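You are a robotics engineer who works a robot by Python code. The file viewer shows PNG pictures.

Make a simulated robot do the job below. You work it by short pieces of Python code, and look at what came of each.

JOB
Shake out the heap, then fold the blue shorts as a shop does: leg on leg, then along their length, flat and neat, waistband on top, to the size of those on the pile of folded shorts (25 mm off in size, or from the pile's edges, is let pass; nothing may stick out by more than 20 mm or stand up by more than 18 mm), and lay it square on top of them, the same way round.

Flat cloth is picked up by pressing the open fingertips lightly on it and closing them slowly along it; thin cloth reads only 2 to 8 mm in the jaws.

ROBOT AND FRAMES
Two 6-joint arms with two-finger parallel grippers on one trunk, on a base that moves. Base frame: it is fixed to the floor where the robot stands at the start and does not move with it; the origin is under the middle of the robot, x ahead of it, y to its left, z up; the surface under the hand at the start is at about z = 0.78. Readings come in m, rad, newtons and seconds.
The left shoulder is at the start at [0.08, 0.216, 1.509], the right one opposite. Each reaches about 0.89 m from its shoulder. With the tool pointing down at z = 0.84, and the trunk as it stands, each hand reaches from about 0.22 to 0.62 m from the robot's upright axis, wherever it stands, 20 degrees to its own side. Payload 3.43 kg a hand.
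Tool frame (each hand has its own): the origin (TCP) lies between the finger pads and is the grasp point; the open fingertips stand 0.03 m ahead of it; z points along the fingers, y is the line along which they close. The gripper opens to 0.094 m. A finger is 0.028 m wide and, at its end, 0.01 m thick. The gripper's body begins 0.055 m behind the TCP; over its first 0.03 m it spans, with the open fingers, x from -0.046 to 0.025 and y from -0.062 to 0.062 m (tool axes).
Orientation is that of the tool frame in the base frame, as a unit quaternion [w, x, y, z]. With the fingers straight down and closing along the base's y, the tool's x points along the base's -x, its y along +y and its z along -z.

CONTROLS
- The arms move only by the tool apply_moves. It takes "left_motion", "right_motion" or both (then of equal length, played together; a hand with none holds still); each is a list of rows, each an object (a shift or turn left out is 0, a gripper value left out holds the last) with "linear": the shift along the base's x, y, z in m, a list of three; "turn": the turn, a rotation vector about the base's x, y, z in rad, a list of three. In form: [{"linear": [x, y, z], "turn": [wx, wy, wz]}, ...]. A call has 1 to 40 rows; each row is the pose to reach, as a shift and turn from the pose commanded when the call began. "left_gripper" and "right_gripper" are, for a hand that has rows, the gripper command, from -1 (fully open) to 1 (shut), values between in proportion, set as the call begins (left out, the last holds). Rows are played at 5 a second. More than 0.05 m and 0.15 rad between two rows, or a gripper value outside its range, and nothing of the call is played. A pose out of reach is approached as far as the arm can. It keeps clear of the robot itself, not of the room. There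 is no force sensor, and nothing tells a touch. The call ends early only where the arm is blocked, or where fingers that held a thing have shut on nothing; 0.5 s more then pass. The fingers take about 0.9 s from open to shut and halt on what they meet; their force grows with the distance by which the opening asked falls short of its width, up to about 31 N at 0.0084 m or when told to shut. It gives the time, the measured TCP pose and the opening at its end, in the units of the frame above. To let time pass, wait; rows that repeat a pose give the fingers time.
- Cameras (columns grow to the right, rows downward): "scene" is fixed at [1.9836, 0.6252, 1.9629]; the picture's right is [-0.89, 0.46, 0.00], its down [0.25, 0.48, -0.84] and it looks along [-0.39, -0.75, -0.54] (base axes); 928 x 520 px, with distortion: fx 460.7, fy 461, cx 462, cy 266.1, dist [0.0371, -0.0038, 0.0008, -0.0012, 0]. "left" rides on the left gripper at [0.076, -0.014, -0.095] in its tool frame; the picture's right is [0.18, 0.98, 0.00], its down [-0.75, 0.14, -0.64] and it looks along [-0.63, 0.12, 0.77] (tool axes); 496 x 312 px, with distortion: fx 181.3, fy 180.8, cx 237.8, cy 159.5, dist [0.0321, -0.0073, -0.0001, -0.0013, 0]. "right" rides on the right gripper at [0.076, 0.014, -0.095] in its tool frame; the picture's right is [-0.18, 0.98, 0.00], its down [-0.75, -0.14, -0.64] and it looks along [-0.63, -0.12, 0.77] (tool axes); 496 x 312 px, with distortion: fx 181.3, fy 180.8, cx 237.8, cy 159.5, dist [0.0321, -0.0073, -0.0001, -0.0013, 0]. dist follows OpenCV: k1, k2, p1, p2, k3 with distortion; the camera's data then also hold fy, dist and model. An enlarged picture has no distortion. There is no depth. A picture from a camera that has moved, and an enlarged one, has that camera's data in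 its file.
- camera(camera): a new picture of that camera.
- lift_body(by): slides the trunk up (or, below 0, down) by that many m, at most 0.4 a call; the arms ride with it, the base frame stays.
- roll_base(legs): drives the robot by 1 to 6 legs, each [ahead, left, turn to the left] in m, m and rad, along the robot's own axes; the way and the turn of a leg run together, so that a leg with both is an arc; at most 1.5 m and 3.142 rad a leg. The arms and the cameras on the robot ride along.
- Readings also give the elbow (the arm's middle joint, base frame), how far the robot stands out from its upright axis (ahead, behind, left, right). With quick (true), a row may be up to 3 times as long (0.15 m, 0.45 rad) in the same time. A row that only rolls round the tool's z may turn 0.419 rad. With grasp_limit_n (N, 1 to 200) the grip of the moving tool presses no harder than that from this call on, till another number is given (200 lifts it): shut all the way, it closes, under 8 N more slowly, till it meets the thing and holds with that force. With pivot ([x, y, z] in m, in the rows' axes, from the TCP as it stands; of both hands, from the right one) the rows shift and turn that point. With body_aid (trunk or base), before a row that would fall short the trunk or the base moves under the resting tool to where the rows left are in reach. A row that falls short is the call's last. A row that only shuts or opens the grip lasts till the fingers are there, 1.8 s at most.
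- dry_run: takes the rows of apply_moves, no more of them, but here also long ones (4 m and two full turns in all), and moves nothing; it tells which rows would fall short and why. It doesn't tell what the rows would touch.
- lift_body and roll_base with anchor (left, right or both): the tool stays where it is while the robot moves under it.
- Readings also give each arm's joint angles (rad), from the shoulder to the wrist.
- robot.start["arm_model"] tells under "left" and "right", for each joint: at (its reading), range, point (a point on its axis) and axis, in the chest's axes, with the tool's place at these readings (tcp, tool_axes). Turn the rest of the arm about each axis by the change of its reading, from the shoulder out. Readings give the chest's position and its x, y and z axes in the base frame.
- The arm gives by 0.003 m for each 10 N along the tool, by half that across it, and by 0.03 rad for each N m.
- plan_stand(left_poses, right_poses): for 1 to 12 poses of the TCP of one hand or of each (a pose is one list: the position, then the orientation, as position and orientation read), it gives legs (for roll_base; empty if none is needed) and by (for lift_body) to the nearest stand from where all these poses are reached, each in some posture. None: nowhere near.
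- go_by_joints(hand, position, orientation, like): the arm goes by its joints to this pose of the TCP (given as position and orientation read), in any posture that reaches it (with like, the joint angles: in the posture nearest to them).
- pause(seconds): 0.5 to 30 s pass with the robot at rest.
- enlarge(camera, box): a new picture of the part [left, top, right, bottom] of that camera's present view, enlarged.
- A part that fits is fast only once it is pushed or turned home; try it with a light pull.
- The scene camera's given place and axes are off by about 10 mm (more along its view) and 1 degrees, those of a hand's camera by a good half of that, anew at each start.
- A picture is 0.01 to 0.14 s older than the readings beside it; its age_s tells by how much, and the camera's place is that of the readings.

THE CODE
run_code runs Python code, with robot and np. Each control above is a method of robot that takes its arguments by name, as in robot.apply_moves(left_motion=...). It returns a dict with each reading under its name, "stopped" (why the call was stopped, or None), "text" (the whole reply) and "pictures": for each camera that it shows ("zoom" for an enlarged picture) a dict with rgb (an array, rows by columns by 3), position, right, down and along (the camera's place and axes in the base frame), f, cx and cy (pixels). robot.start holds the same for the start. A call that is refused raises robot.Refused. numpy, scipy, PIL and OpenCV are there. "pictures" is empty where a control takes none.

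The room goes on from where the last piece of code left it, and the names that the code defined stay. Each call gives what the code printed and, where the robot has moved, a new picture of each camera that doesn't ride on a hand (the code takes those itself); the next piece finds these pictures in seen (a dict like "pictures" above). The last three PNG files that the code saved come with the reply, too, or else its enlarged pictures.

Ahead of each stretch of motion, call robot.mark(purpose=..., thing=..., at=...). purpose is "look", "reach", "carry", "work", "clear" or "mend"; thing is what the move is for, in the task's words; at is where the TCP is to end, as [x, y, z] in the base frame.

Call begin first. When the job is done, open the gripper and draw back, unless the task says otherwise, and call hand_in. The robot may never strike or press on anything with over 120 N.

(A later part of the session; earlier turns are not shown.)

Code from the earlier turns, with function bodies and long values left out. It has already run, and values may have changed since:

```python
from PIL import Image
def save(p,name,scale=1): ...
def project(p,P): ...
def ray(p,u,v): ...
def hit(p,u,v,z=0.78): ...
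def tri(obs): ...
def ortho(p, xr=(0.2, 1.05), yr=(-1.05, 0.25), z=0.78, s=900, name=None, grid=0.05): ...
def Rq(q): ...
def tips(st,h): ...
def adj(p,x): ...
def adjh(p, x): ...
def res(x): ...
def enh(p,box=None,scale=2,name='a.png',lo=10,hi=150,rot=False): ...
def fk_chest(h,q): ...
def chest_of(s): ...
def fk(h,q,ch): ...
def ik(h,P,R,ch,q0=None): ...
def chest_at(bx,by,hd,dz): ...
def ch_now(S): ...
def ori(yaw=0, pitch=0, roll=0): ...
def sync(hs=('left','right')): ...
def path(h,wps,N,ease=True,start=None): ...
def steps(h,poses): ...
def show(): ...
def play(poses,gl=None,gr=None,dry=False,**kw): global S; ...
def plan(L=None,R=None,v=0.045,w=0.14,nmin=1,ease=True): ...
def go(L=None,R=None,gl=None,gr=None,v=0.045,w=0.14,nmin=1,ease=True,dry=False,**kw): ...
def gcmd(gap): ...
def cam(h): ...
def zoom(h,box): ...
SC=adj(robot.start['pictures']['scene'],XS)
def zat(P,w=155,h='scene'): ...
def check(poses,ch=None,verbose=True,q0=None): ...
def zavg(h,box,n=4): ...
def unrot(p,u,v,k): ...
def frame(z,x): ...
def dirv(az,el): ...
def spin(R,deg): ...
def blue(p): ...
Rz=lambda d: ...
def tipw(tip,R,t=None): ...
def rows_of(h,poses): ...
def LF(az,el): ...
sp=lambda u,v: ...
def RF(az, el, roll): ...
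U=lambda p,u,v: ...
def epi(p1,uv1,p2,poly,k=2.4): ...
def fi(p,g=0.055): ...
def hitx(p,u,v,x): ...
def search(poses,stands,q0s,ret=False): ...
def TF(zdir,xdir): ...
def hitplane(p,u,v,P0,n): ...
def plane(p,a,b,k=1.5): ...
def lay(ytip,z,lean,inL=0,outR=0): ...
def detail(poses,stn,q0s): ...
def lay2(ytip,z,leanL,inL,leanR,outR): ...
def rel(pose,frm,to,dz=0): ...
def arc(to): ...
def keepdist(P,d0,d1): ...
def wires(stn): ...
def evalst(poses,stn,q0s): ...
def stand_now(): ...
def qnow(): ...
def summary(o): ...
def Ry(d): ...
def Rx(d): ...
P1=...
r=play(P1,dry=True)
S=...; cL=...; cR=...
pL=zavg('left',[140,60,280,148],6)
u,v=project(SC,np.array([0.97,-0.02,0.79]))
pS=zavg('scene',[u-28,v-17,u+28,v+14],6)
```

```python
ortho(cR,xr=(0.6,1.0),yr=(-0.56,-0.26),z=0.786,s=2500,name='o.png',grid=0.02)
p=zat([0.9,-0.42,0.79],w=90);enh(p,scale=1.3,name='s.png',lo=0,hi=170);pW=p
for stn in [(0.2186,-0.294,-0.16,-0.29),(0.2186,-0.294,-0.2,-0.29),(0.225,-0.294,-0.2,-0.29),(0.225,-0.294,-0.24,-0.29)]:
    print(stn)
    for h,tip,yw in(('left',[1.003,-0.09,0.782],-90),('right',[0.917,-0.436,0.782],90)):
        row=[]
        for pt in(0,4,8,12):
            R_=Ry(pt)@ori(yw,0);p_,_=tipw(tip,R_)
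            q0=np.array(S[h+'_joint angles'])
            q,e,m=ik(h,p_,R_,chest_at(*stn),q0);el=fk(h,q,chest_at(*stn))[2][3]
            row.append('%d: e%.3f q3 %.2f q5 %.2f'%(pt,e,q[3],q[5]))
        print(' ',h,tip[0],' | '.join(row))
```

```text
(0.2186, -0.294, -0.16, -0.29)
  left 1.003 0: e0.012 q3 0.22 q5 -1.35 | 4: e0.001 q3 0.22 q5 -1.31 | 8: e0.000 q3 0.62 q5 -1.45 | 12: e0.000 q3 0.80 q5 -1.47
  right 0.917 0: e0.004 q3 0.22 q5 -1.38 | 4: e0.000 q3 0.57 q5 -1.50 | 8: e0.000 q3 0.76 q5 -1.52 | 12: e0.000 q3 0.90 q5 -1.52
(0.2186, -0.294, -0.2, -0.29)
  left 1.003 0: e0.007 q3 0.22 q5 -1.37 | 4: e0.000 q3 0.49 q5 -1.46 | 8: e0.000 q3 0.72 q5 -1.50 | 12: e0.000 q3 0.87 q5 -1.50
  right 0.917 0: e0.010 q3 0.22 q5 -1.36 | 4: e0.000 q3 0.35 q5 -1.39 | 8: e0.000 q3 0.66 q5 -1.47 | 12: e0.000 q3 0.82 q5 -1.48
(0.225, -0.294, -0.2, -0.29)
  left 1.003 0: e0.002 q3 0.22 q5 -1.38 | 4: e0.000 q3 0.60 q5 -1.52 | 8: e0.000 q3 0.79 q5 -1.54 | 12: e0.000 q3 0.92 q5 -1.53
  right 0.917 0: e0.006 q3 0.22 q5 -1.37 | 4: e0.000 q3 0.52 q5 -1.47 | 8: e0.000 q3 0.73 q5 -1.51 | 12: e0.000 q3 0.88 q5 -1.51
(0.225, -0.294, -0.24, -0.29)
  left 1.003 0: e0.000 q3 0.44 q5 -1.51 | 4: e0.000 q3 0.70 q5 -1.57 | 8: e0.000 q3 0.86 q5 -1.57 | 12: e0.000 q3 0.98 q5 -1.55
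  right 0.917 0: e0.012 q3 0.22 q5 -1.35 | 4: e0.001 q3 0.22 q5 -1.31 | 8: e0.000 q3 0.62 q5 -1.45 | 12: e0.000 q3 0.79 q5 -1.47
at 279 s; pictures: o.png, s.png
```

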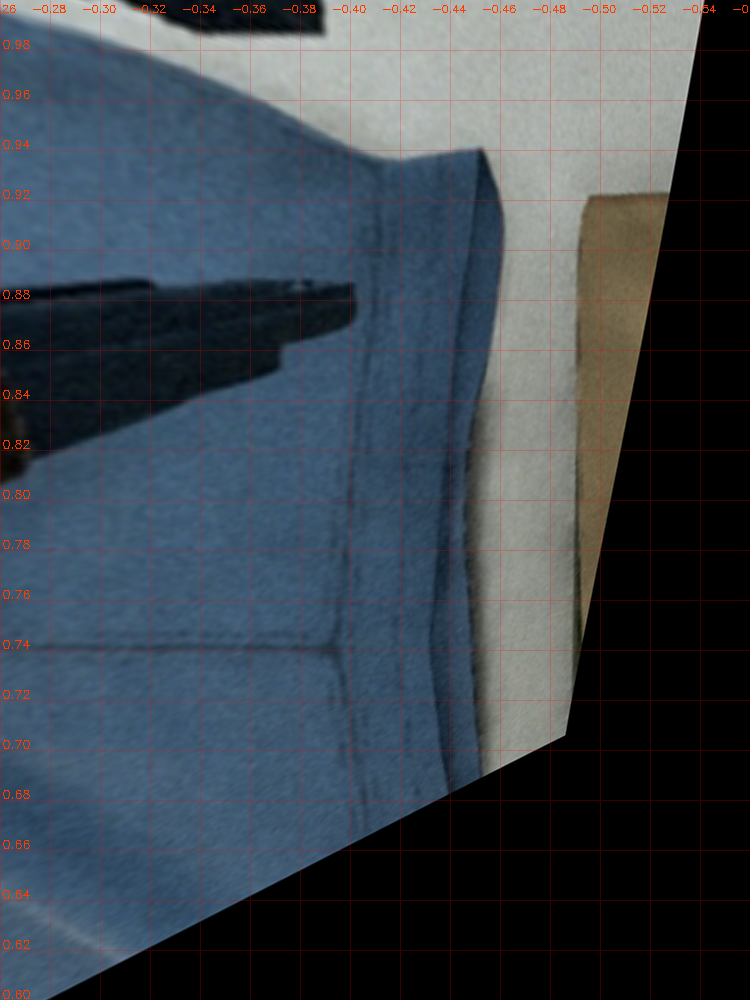

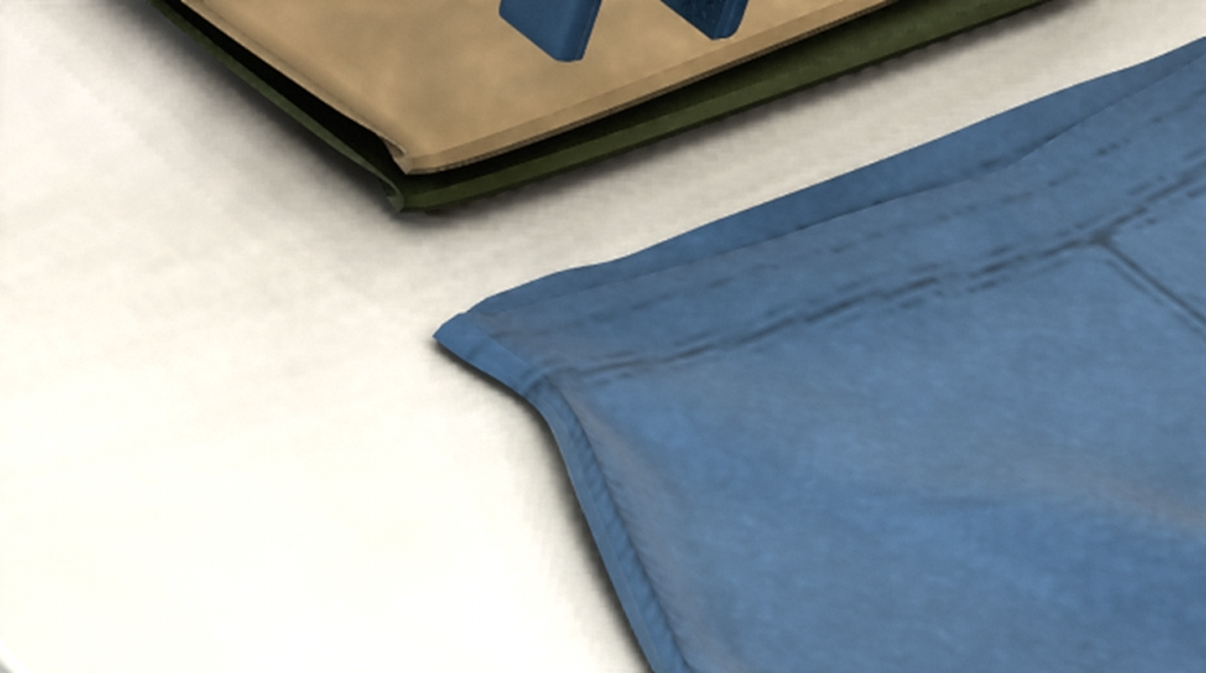

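```python
robot.mark(purpose='reach',thing='blue shorts, far side edge and far waist corner',at=[1.005,-0.09,0.865])
S=robot.roll_base(legs=[arc((0.224,-0.296,-0.19))],anchor='right');sync();show()
RL=Ry(2)@ori(-90,0);RR=Ry(2)@ori(90,0)
P1=plan(L=[([1.004,-0.09,0.945],RL)],R=[([0.920,-0.432,0.94],RR)],v=0.03,w=0.1)
check(P1)
r=play(P1,dry=True)
if 'every row' in r['text']:
    play(P1)
    S=robot.lift_body(by=-0.08);sync();show()
    c=cam('left');enh(c,scale=2.5,name='l.png',lo=0,hi=200,rot=False);cL2=c
    c=cam('right');enh(c,scale=2.5,name='r.png',lo=0,hi=200,rot=False);cR2=c
```

```text
left [0.994, -0.1572, 0.9095] err [0. 0. 0.] 0.0 gap 0.0496 q [0.117, 0.805, 0.0, 1.223, 0.045, -1.686, -1.686] el [0.625, -0.122, 0.996]
right [0.8905, -0.4442, 0.9195] err [0. 0. 0.] 0.0 gap 0.0499 q [-0.326, 0.845, 0.0, 1.204, -0.033, -1.841, -1.447] el [0.551, -0.485, 1.007]
t 281.3 stopped None base [0.223, -0.2996, -0.186] chest z 1.2201
left N 5 err 0.0000 margin 0.17 dq 0.13 qmin [ 0.13  0.84  0.    0.76  0.   -1.84 -1.67] qmax [ 0.21  1.11  0.    1.19  0.04 -1.73 -1.59] elbow zmin 1.00
right N 5 err 0.0000 margin 0.15 dq 0.12 qmin [-0.33  0.87  0.    0.73 -0.03 -1.86 -1.44] qmax [-0.33  1.12  0.    1.16 -0.01 -1.81 -1.43] elbow zmin 1.01
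every row is in reach
left [1.0038, -0.0899, 0.9449] err [-0.0002  0.0001 -0.0001] 0.005 gap 0.0496 q [0.204, 1.119, 0.0, 0.742, -0.002, -1.824, -1.592] el [0.681, -0.096, 1.095]
right [0.9199, -0.4303, 0.9393] err [-0.0001  0.0017 -0.0007] 0.005 gap 0.0499 q [-0.333, 1.129, 0.0, 0.702, -0.007, -1.792, -1.429] el [0.599, -0.476, 1.099]
t 283.3 stopped None base [0.223, -0.2996, -0.184] chest z 1.2201
left [1.004, -0.0892, 0.8655] err [0. 0. 0.] 0.0 gap 0.0496 q [0.206, 1.121, 0.0, 0.738, -0.002, -1.822, -1.592] el [0.681, -0.0951, 1.016]
right [0.9204, -0.4302, 0.8607] err [0. 0. 0.] 0.0 gap 0.0499 q [-0.333, 1.133, 0.0, 0.695, -0.007, -1.791, -1.429] el [0.599, -0.476, 1.021]
t 285.0 stopped None base [0.223, -0.2996, -0.184] chest z 1.1405
at 285 s; pictures: scene, l.png, r.png
```

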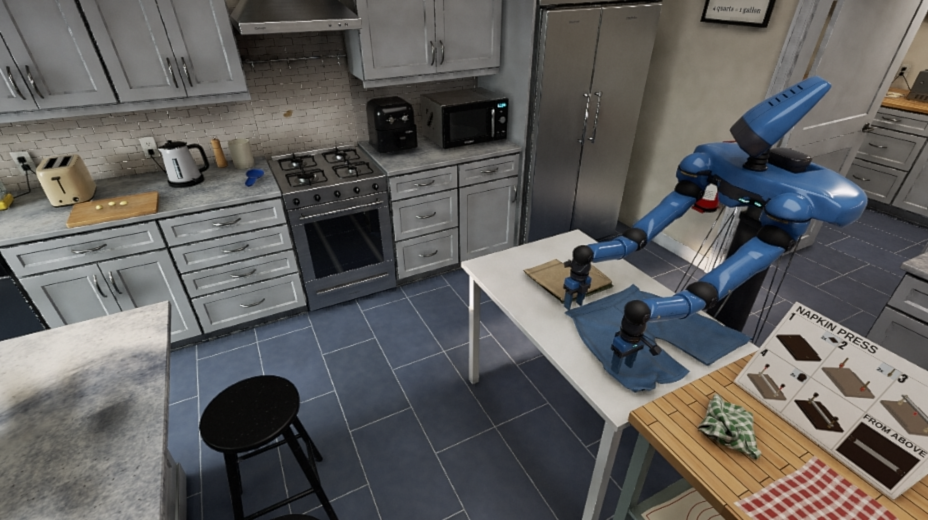

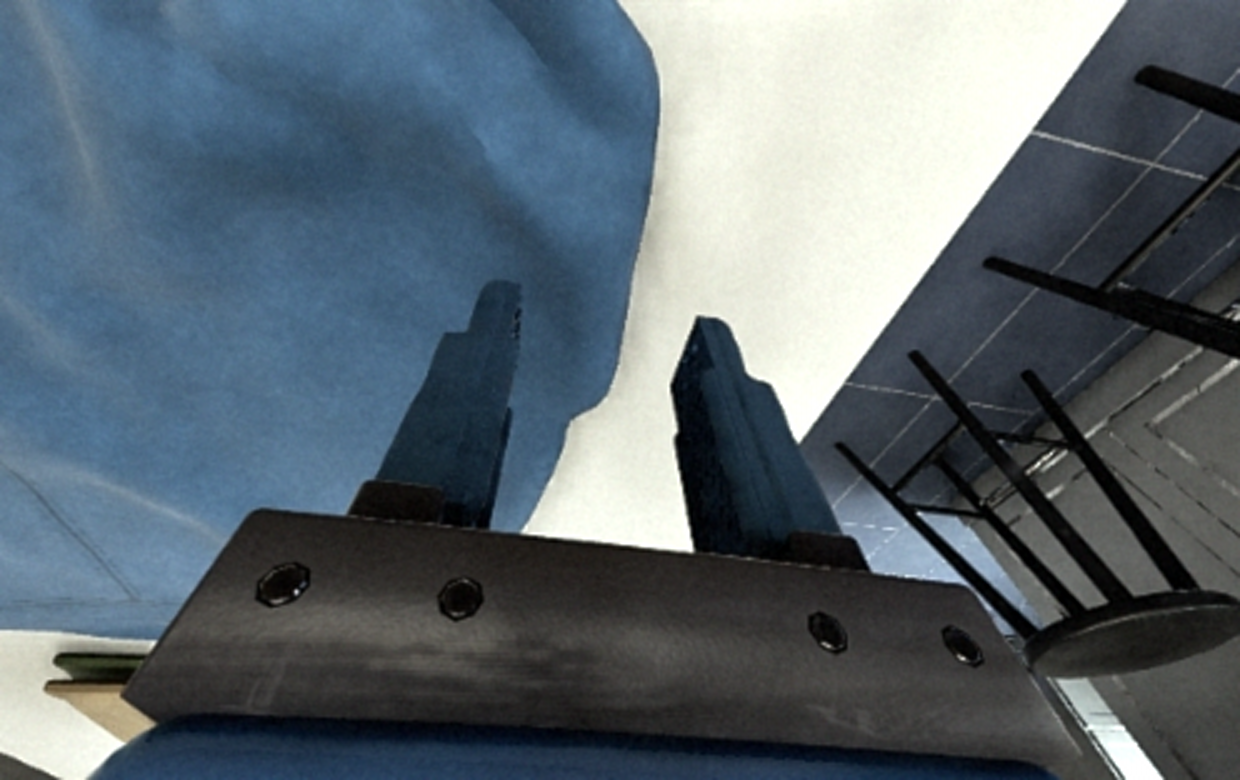

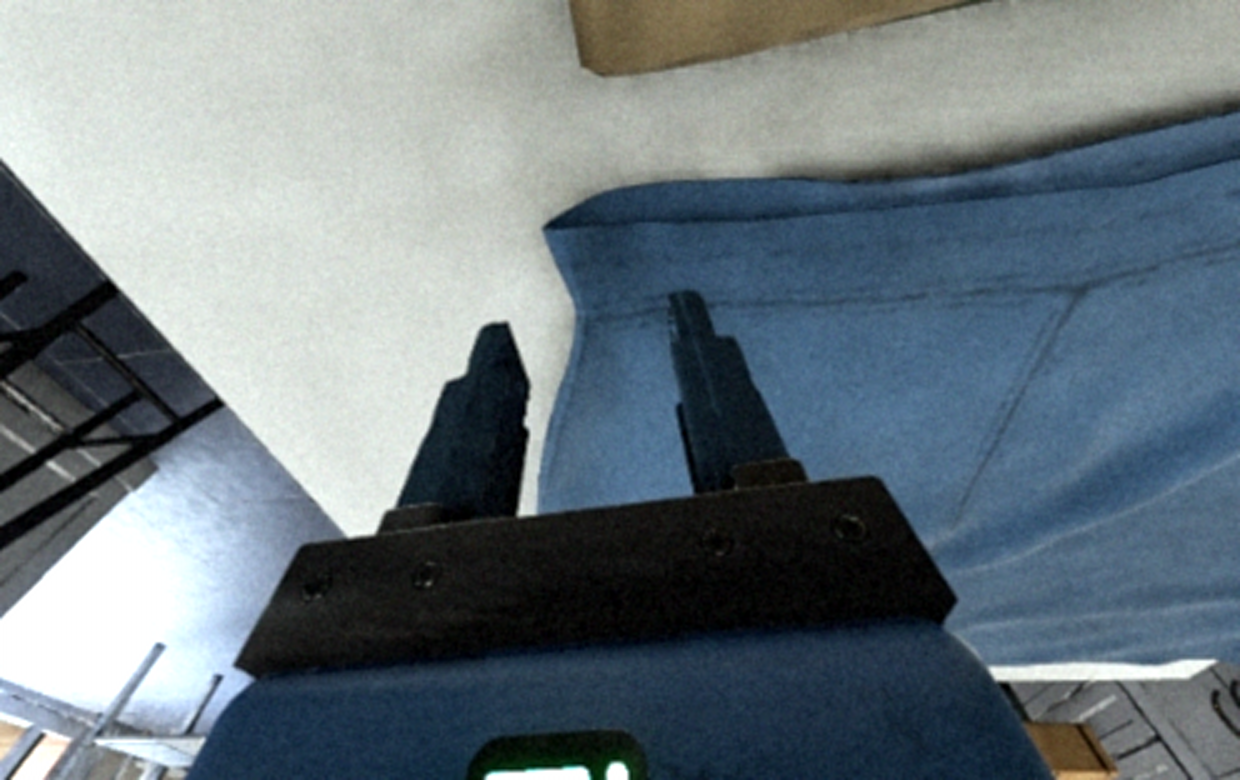

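```python
a=ortho(cL2,xr=(0.88,1.08),yr=(-0.2,0.02),z=0.793,s=2600,grid=0.02)
b=ortho(cR2,xr=(0.8,1.0),yr=(-0.53,-0.33),z=0.786,s=2600,grid=0.02)
H=min(a.shape[0],b.shape[0]);Image.fromarray(np.hstack([a[:H],b[:H]])).save('o.png')
print(tri([(cL,610/2.5,425/2.5),(cL2,608/2.5,397/2.5)]))
print(tri([(cL,577/2.5,457/2.5),(cL2,569/2.5,423/2.5)]))
print(tri([(cR,553/2.5,208/2.5),(cR2,543/2.5,229/2.5),(pW,433/1.3,338/1.3)]))
```

```text
(array([ 1.02537298, -0.1437795 ,  0.79491325]), [np.float64(0.0032824084409982866), np.float64(0.003282408440998326)])
(array([ 1.00835375, -0.171653  ,  0.79152951]), [np.float64(0.0011277553887067738), np.float64(0.0011277553887070904)])
(array([ 0.94003164, -0.45168052,  0.78486578]), [np.float64(0.00041416185801173574), np.float64(0.0007543891807896386), np.float64(0.0007014374172462314)])
at 285 s; pictures: o.png
```

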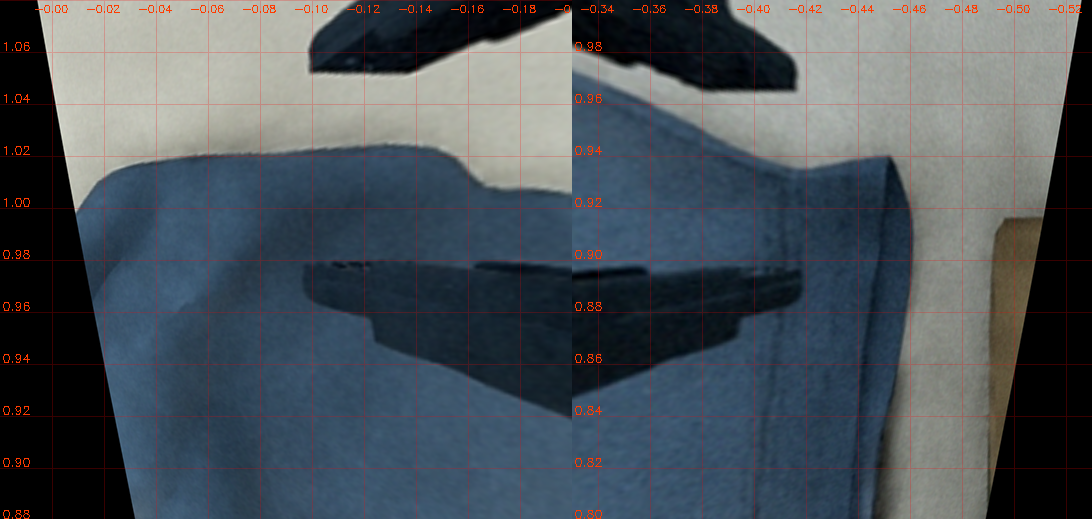

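```python
robot.mark(purpose='reach',thing='blue shorts, far side edge and far waist corner',at=[1.004,-0.088,0.811])
RL=Ry(1)@ori(-90,0);RR=Ry(1)@ori(90,0)
P1=plan(L=[([1.004,-0.088,0.825],RL,0.5),([1.004,-0.088,0.811],RL,1)],R=[([0.920,-0.434,0.825],RR,0.5),([0.920,-0.434,0.811],RR,1)],v=0.018,nmin=6)
r=play(P1,dry=True)
if 'every row' in r['text']:
    play(P1)
    a=zoom('left',[150,70,350,196]);b=zoom('right',[150,70,350,196])
    enh(a,scale=2,name='l.png',lo=0,hi=180);enh(b,scale=2,name='r.png',lo=0,hi=180)
```

```text
every row is in reach
left [1.0034, -0.0881, 0.8133] err [-0.0006 -0.0001  0.0023] 0.004 gap 0.0496 q [0.208, 1.121, 0.0, 0.571, -0.002, -1.677, -1.588] el [0.681, -0.0951, 1.016]
right [0.9198, -0.4339, 0.8137] err [-0.0002  0.0001  0.0027] 0.007 gap 0.0499 q [-0.326, 1.141, 0.0, 0.529, -0.003, -1.655, -1.426] el [0.6, -0.478, 1.024]
t 286.6 stopped None base [0.223, -0.2996, -0.184] chest z 1.1407
at 287 s; pictures: scene, l.png, r.png
```

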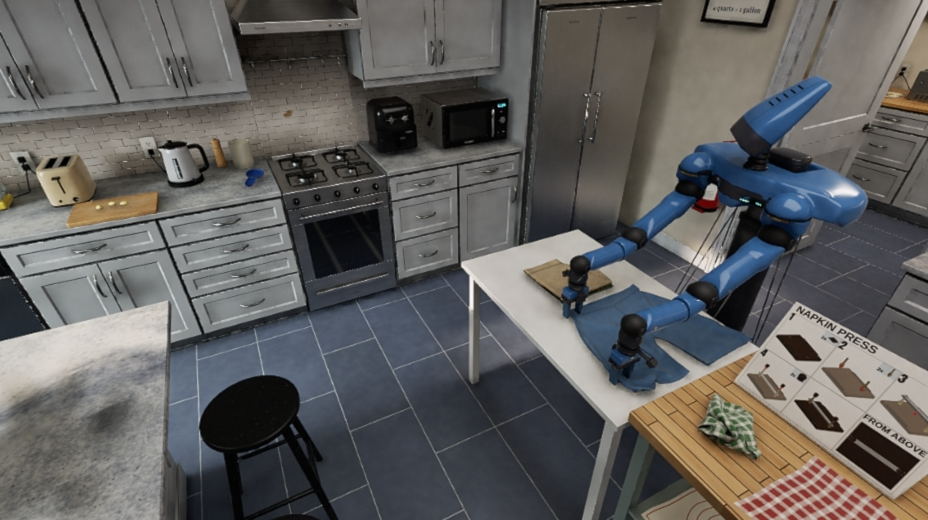

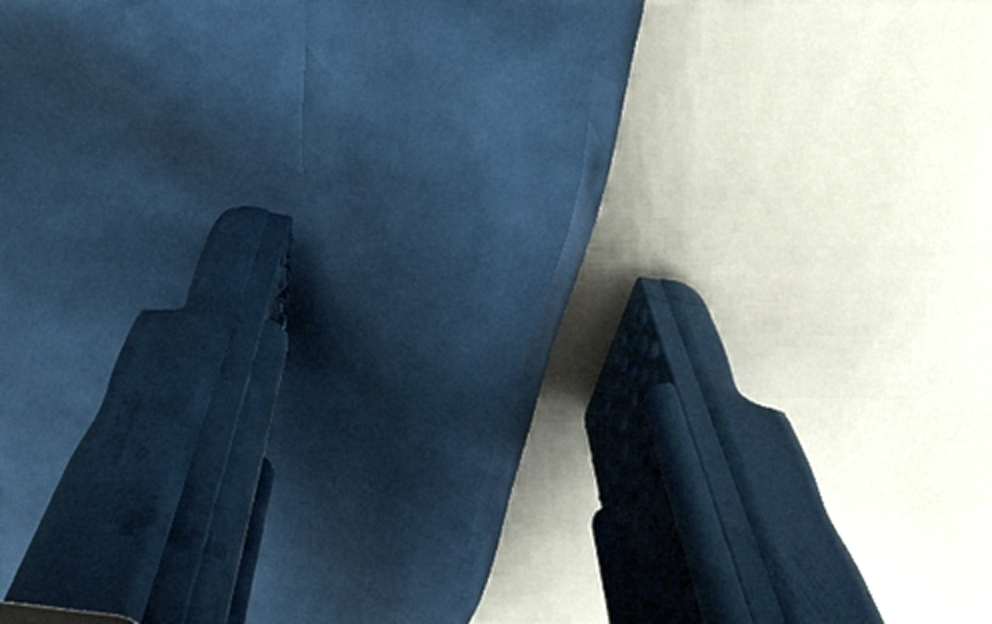

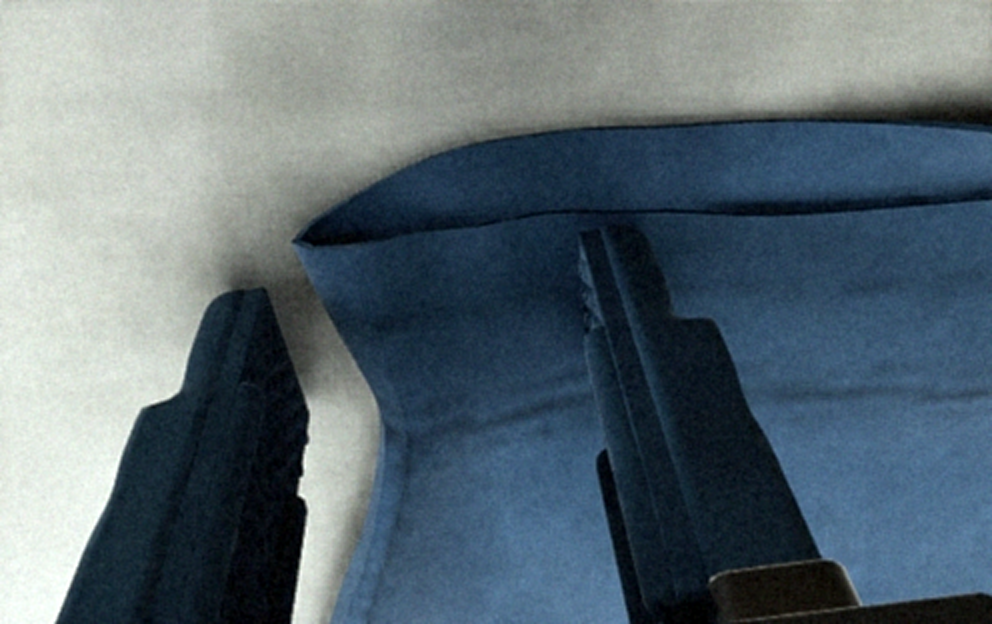

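```python
go(L=[([1.003,-0.088,0.811],None)],R=[([0.919,-0.434,0.811],None)],gl=1,gr=1,nmin=3,grasp_limit_n=7)
a=zavg('left',[150,70,350,196],3);b=zavg('right',[150,70,350,196],3)
enh(a,scale=2,name='l.png',lo=0,hi=140);enh(b,scale=2,name='r.png',lo=0,hi=140)
p=zat([0.92,-0.22,0.8],w=170);enh(p,scale=1.3,name='s.png',lo=0,hi=190)
```

```text
left [1.0024, -0.0884, 0.8132] err [-0.0006 -0.0004  0.0022] 0.005 gap 0.004 q [0.208, 1.114, 0.0, 0.585, 0.005, -1.684, -1.59] el [0.681, -0.094, 1.014]
right [0.9188, -0.4337, 0.8134] err [-0.0002  0.0003  0.0024] 0.008 gap 0.0074 q [-0.325, 1.143, 0.0, 0.524, 0.0, -1.656, -1.429] el [0.601, -0.478, 1.024]
t 290.8 stopped None base [0.223, -0.2996, -0.184] chest z 1.1405
at 291 s; pictures: scene, l.png, r.png, s.png
```

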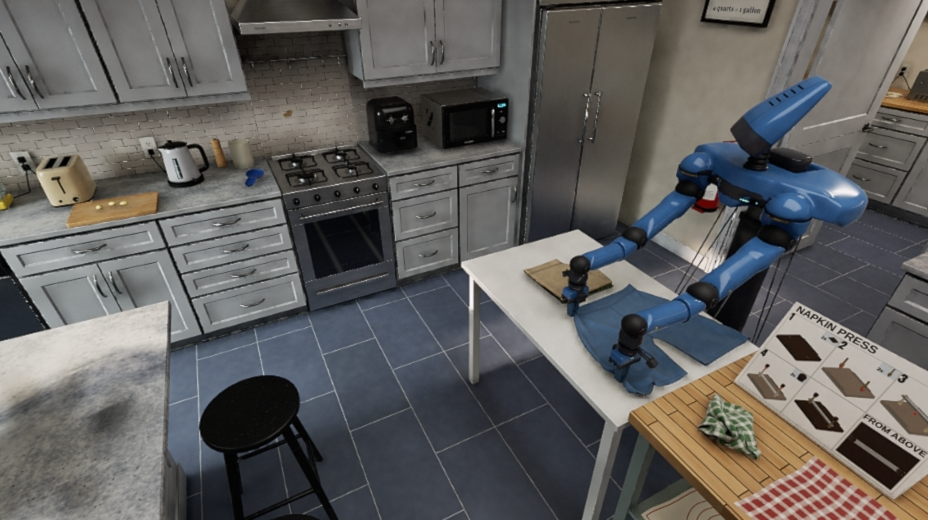

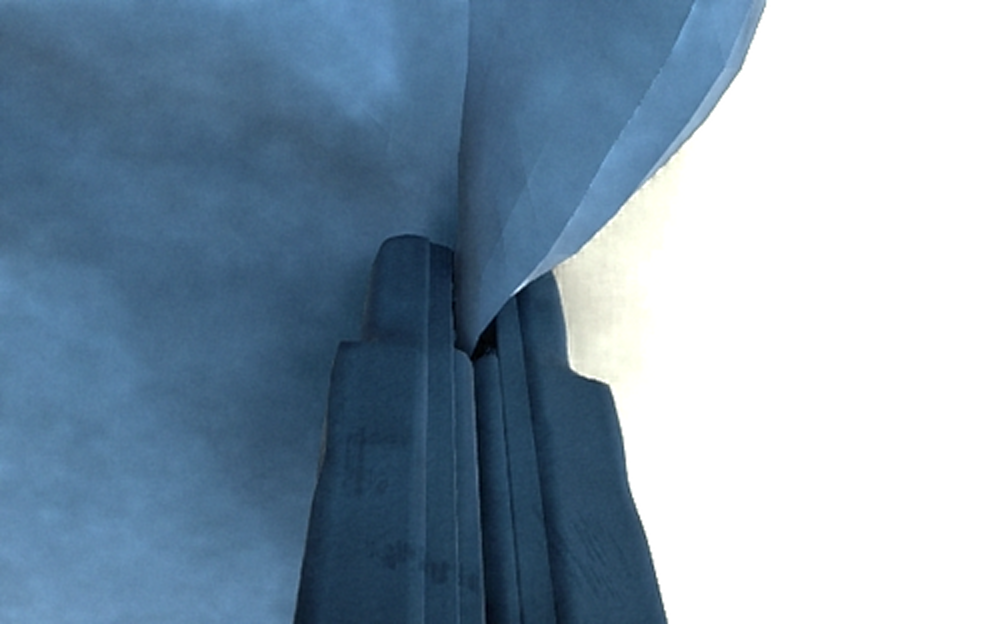

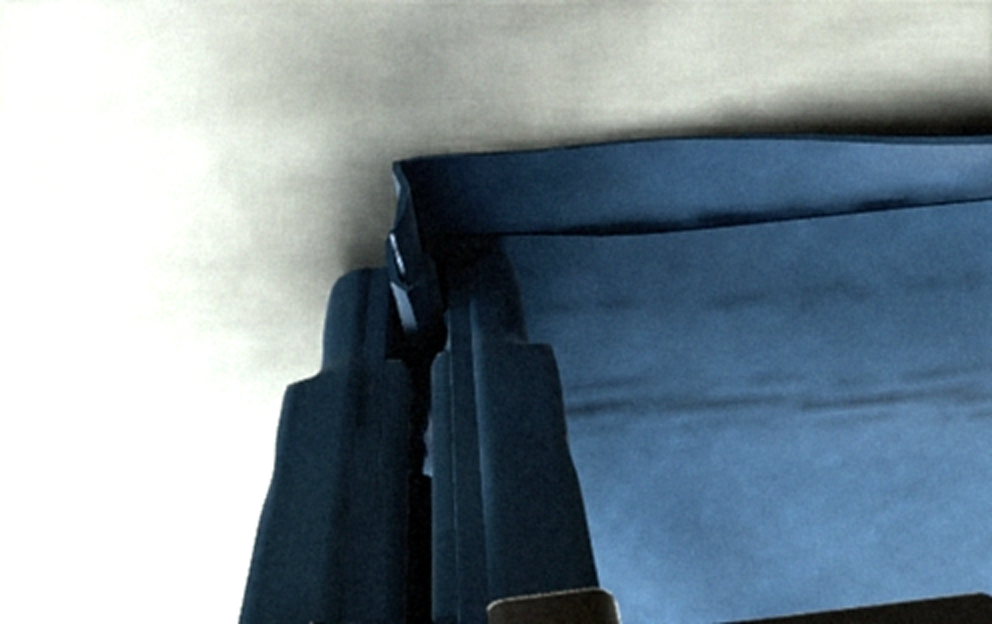

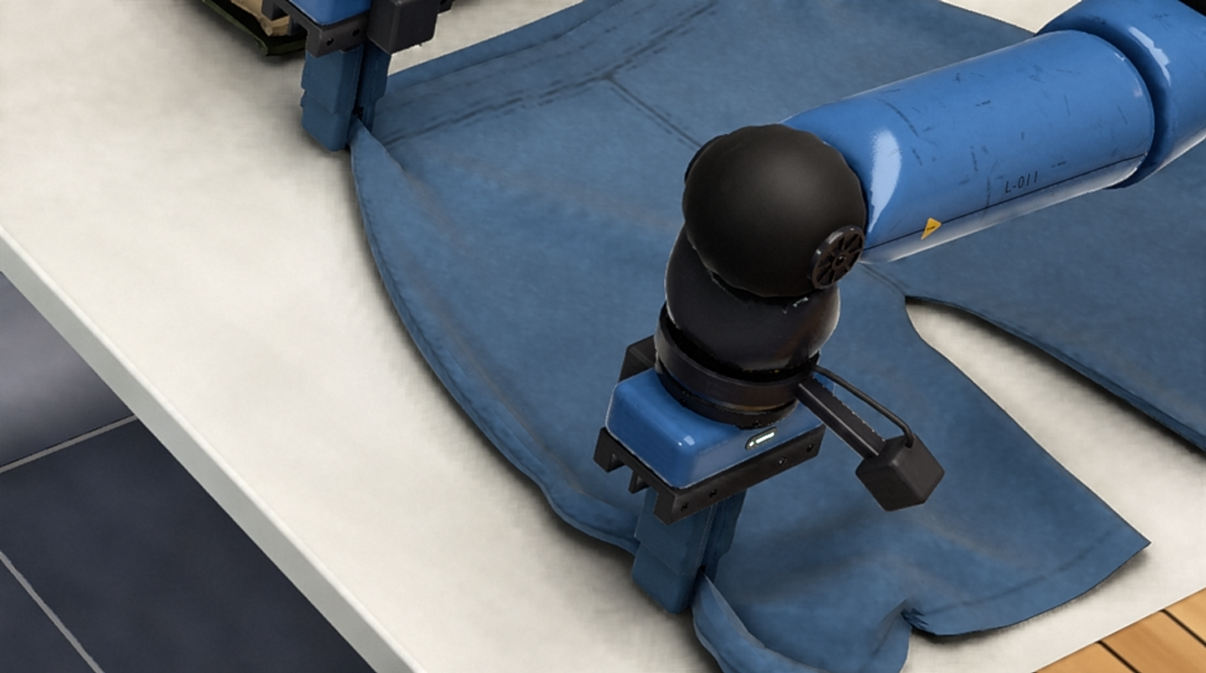

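```python
robot.mark(purpose='work',thing='blue shorts, fold leg on leg',at=[0.972,-0.088,0.935])
RL=Ry(6)@ori(-90,0);RR=Ry(6)@ori(90,0)
P1=plan(L=[([1.0,-0.088,0.818],None,0.35),([0.972,-0.088,0.845],RL,1)],R=[([0.916,-0.434,0.817],None,0.35),([0.877,-0.434,0.828],RR,1)],v=0.014,nmin=5)
check(P1)
r=play(P1,dry=True)
if 'every row' in r['text']:
    play(P1,gl=1,gr=1,grasp_limit_n=31)
    S=robot.lift_body(by=0.09);sync();show()
    p=zat([0.88,-0.2,0.82],w=200);enh(p,scale=1.3,name='s.png',lo=0,hi=190)
    p=zat([0.96,-0.03,0.85],w=90);enh(p,scale=1.3,name='f.png',lo=0,hi=150)
    c=cam('left');enh(c,scale=2.5,name='l.png',lo=0,hi=200,rot=False)
```

```text
left N 6 err 0.0000 margin 0.09 dq 0.14 qmin [ 0.21  0.9   0.    0.64  0.   -1.92 -1.59] qmax [ 0.21  1.09  0.    1.12  0.   -1.71 -1.59] elbow zmin 0.94
right N 6 err 0.0000 margin 0.10 dq 0.16 qmin [-0.34  0.86  0.    0.62 -0.02 -1.91 -1.43] qmax [-0.32  1.1   0.    1.16 -0.   -1.7  -1.42] elbow zmin 0.93
every row is in reach
left [0.9717, -0.0887, 0.8442] err [-0.0003 -0.0007 -0.0008] 0.008 gap 0.0034 q [0.209, 0.909, 0.0, 1.1, 0.007, -1.909, -1.592] el [0.648, -0.095, 0.947]
right [0.8766, -0.4341, 0.8274] err [-0.0004 -0.0001 -0.0006] 0.007 gap 0.0074 q [-0.339, 0.859, 0.0, 1.145, -0.012, -1.897, -1.421] el [0.554, -0.48, 0.932]
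t 292.5 stopped None base [0.223, -0.2996, -0.184] chest z 1.1405
left [0.9724, -0.0886, 0.9335] err [0. 0. 0.] 0.0 gap 0.0034 q [0.211, 0.909, 0.0, 1.098, 0.007, -1.909, -1.592] el [0.648, -0.095, 1.037]
right [0.8772, -0.4344, 0.9158] err [0. 0. 0.] 0.0 gap 0.0071 q [-0.337, 0.86, 0.0, 1.138, -0.012, -1.895, -1.421] el [0.554, -0.481, 1.022]
t 294.1 stopped None base [0.223, -0.2996, -0.184] chest z 1.2302
at 294 s; pictures: scene, s.png, f.png, l.png
```

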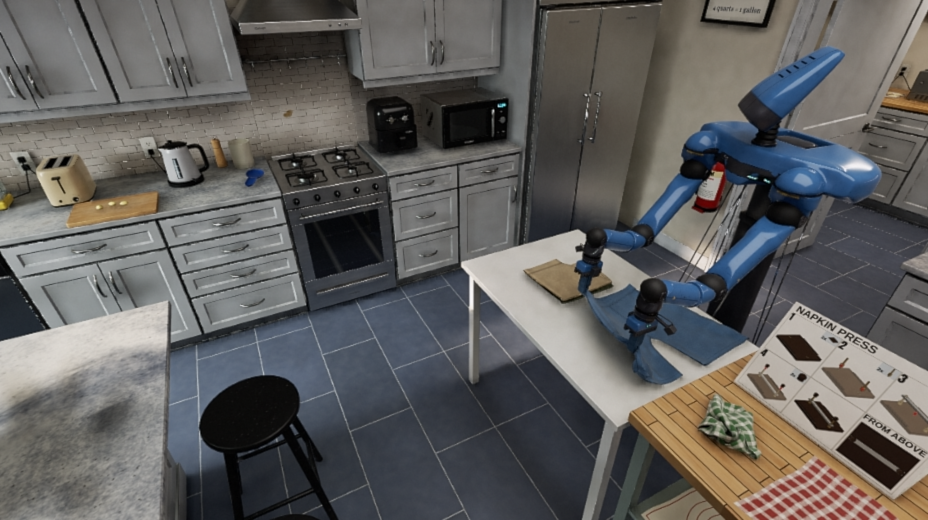

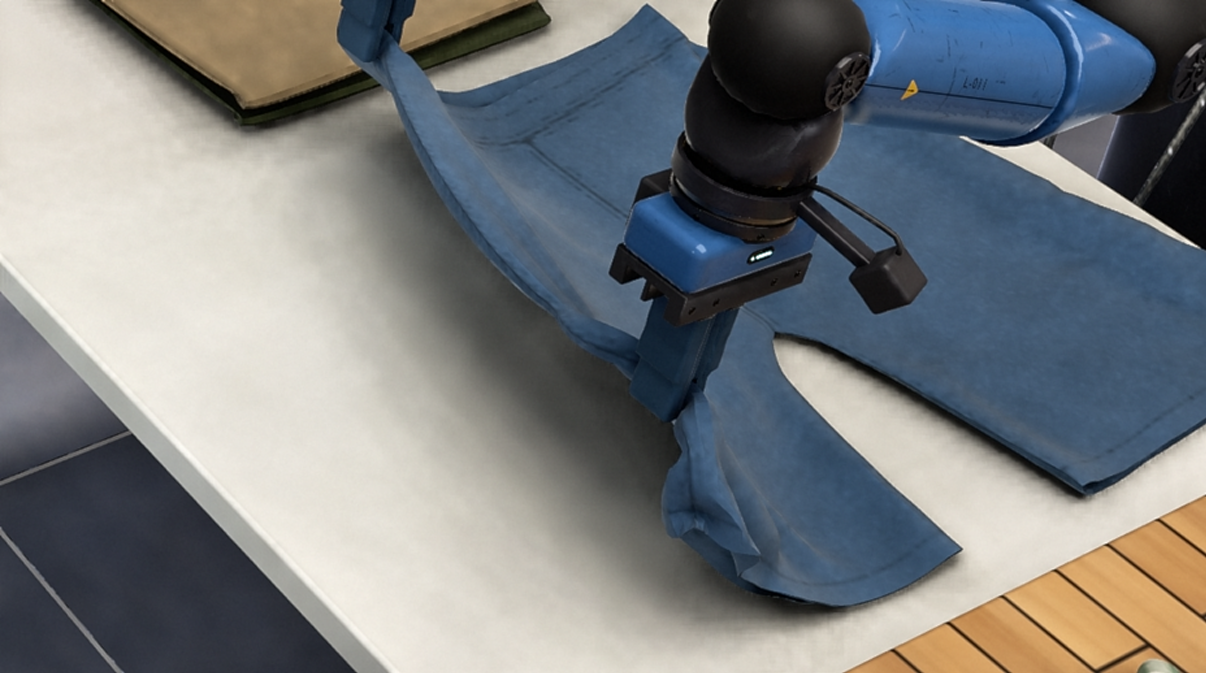

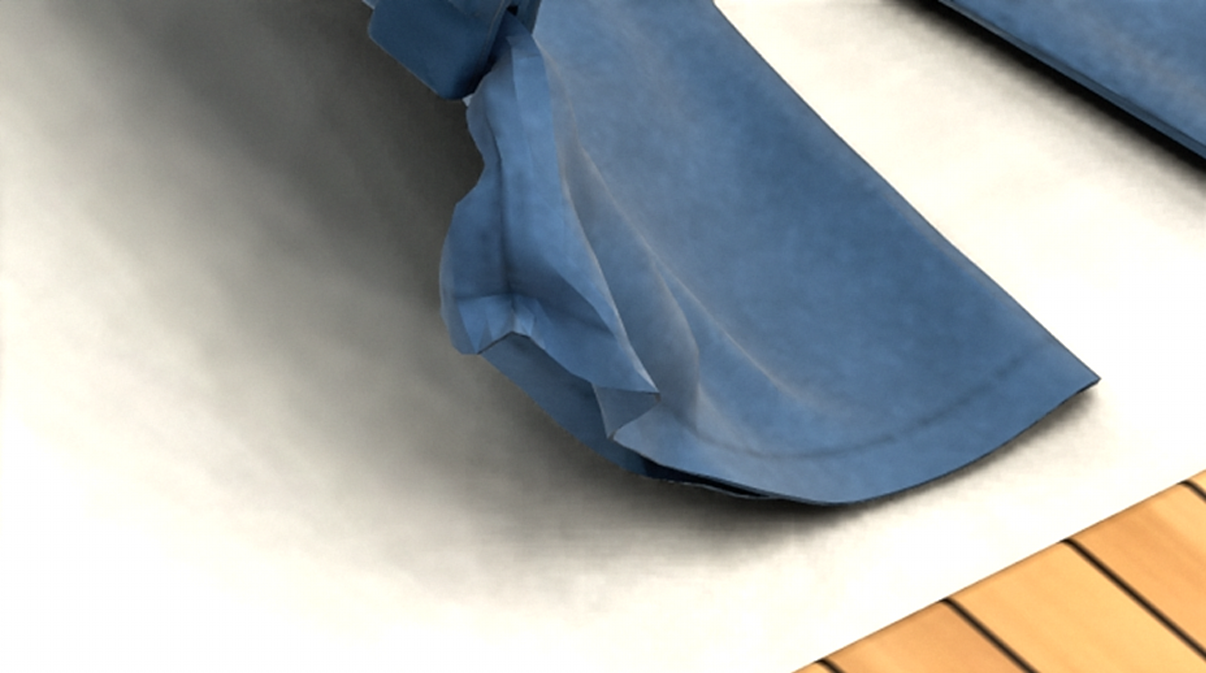

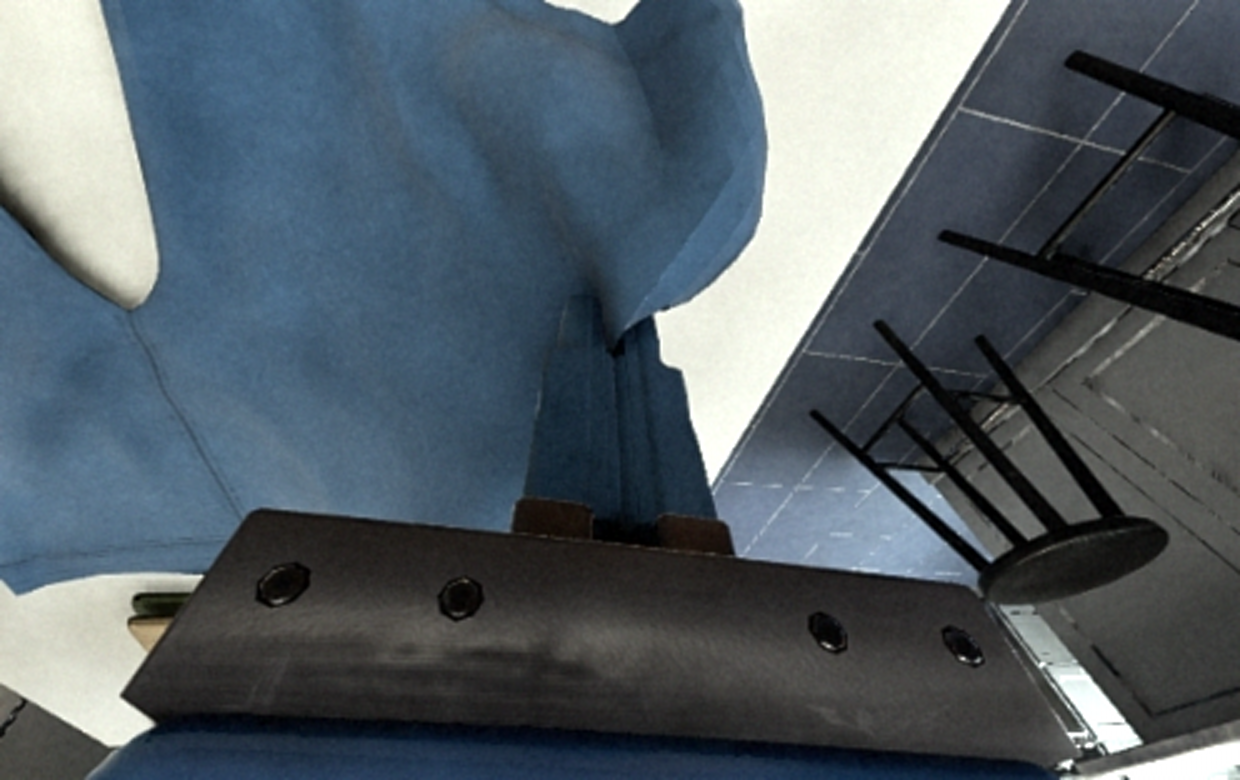

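```python
p=zat([0.72,-0.22,0.78],w=260)
ortho(p,xr=(0.4,1.1),yr=(-0.55,0.1),z=0.785,s=1400,name='o.png',grid=0.025)
cR3=cam('right');enh(cR3,scale=2.5,name='r.png',lo=0,hi=200)
ortho(cR3,xr=(0.42,0.92),yr=(-0.55,-0.1),z=0.787,s=1800,name='o2.png',grid=0.025)
```

```text
at 294 s; pictures: o.png, r.png, o2.png
```

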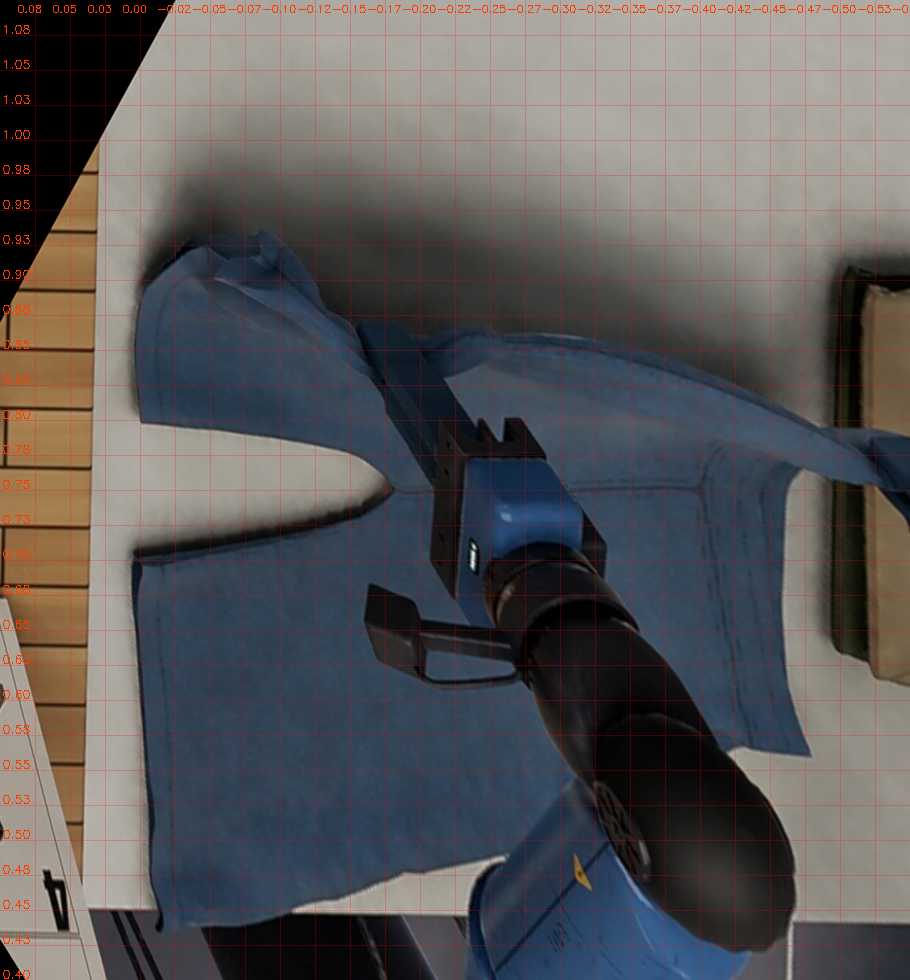

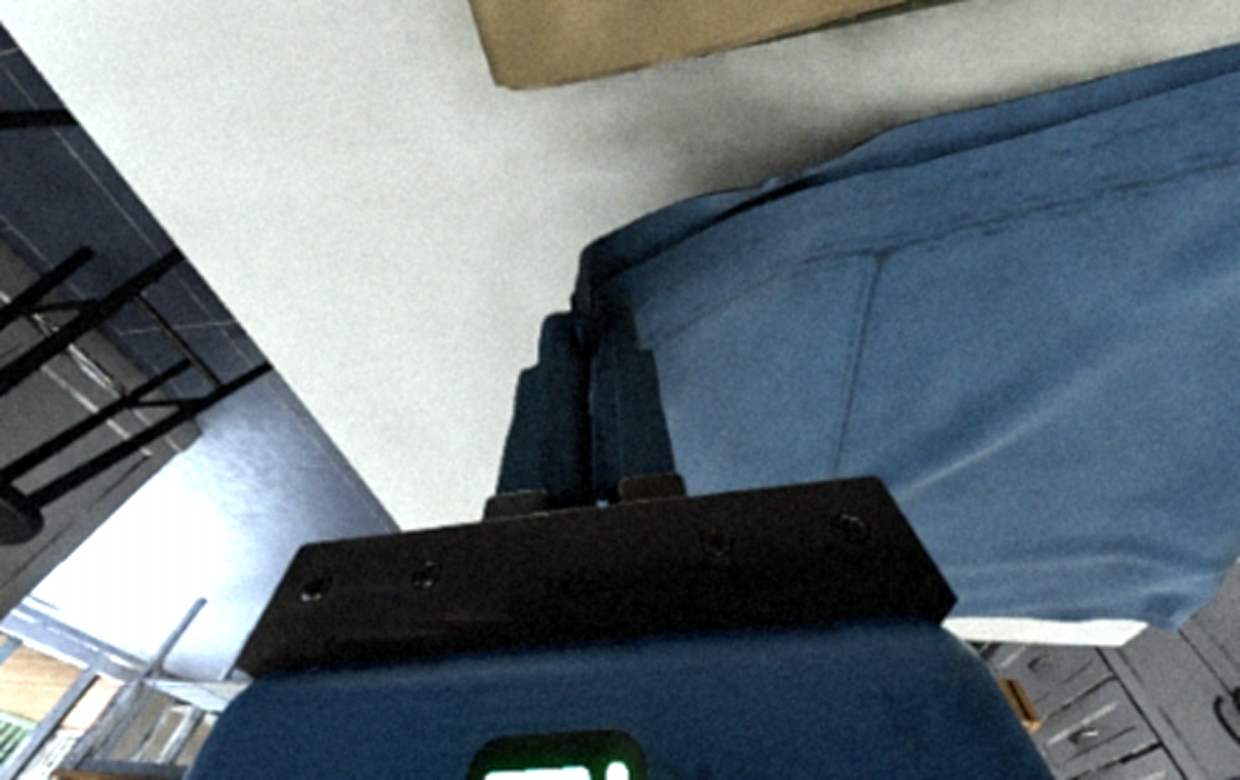

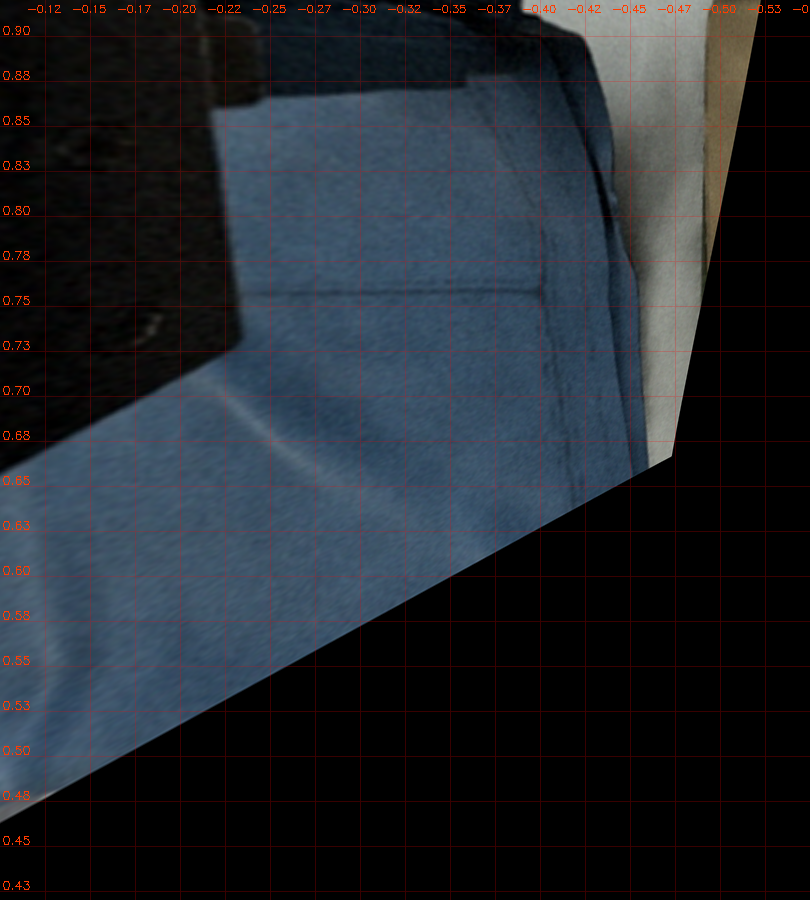

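```python
def RLn(l): return Ry(l)@ori(-90,0)
def RRn(l): return Ry(l)@ori(90,0)
PC=plan(L=[tipw([0.925,-0.09,0.975],RLn(22),0.5),tipw([0.855,-0.092,1.028],RLn(42),1)],R=[tipw([0.862,-0.438,0.905],RRn(14),0.5),tipw([0.85,-0.44,0.918],RRn(24),1)],v=0.025,w=0.08)
o=check(PC);print(summary(evalst(PC,stand_now(),qnow())))
st0=stand_now();st1=(st0[0]-0.2,st0[1],st0[2],st0[3])
qC={h:o[h][0][-1] for h in o}
start={h:rel(PC[h][-1],st0,st1) for h in PC}
N=14
PE={'left':path('left',[tipw([0.56,-0.093,0.95],RLn(48)),tipw([0.495,-0.093,0.86],RLn(50)),tipw([0.472,-0.093,0.80],RLn(52))],N,start=start['left']),
    'right':path('right',[tipw([0.612,-0.445,0.875],RRn(40)),tipw([0.592,-0.449,0.83],RRn(48)),tipw([0.588,-0.449,0.802],RRn(52))],N,start=start['right'])}
check(PE,chest_at(*st1),q0=qC);print(summary(evalst(PE,st1,qC)))
r=play(PC,dry=True)
```

```text
left N 11 err 0.0091 margin 0.00 dq 0.13 qmin [ 0.21  0.48  0.    1.19  0.01 -2.01 -1.59] qmax [ 0.21  0.88  0.    2.27  0.02 -1.94 -1.58] elbow zmin 0.92
right N 11 err 0.0000 margin 0.07 dq 0.06 qmin [-0.36  0.6   0.    1.2  -0.07 -1.94 -1.43] qmax [-0.34  0.84  0.    1.69 -0.02 -1.88 -1.42] elbow zmin 0.95
{'e': 0.009, 'm': 0.0, 'w': 0.144, 'z': 0.92, 'd': 0.35}
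left N 14 err 0.0025 margin 0.00 dq 0.12 qmin [ 0.21 -0.59  0.    2.31  0.02 -2.   -1.65] qmax [ 0.25  0.44  0.    2.57  0.06 -0.9  -1.58] elbow zmin 0.86
right N 14 err 0.0000 margin 0.15 dq 0.09 qmin [-0.41  0.01  0.    1.72 -0.2  -1.86 -1.43] qmax [-0.36  0.58  0.    1.99 -0.08 -1.05 -1.33] elbow zmin 0.87
{'e': 0.002, 'm': 0.0, 'w': 0.083, 'z': 0.86, 'd': 0.35}
left hand would fall short: row 5, 6, 7, 8, 9 (row 5: joint 5 at its end (1 is at the shoulder); short by 0.021 m and 0.052 rad; another posture of the arm reaches the last pose; with body_aid the robot looks for a place from which the rows are in reach)
at 294 s; pictures: scene
```

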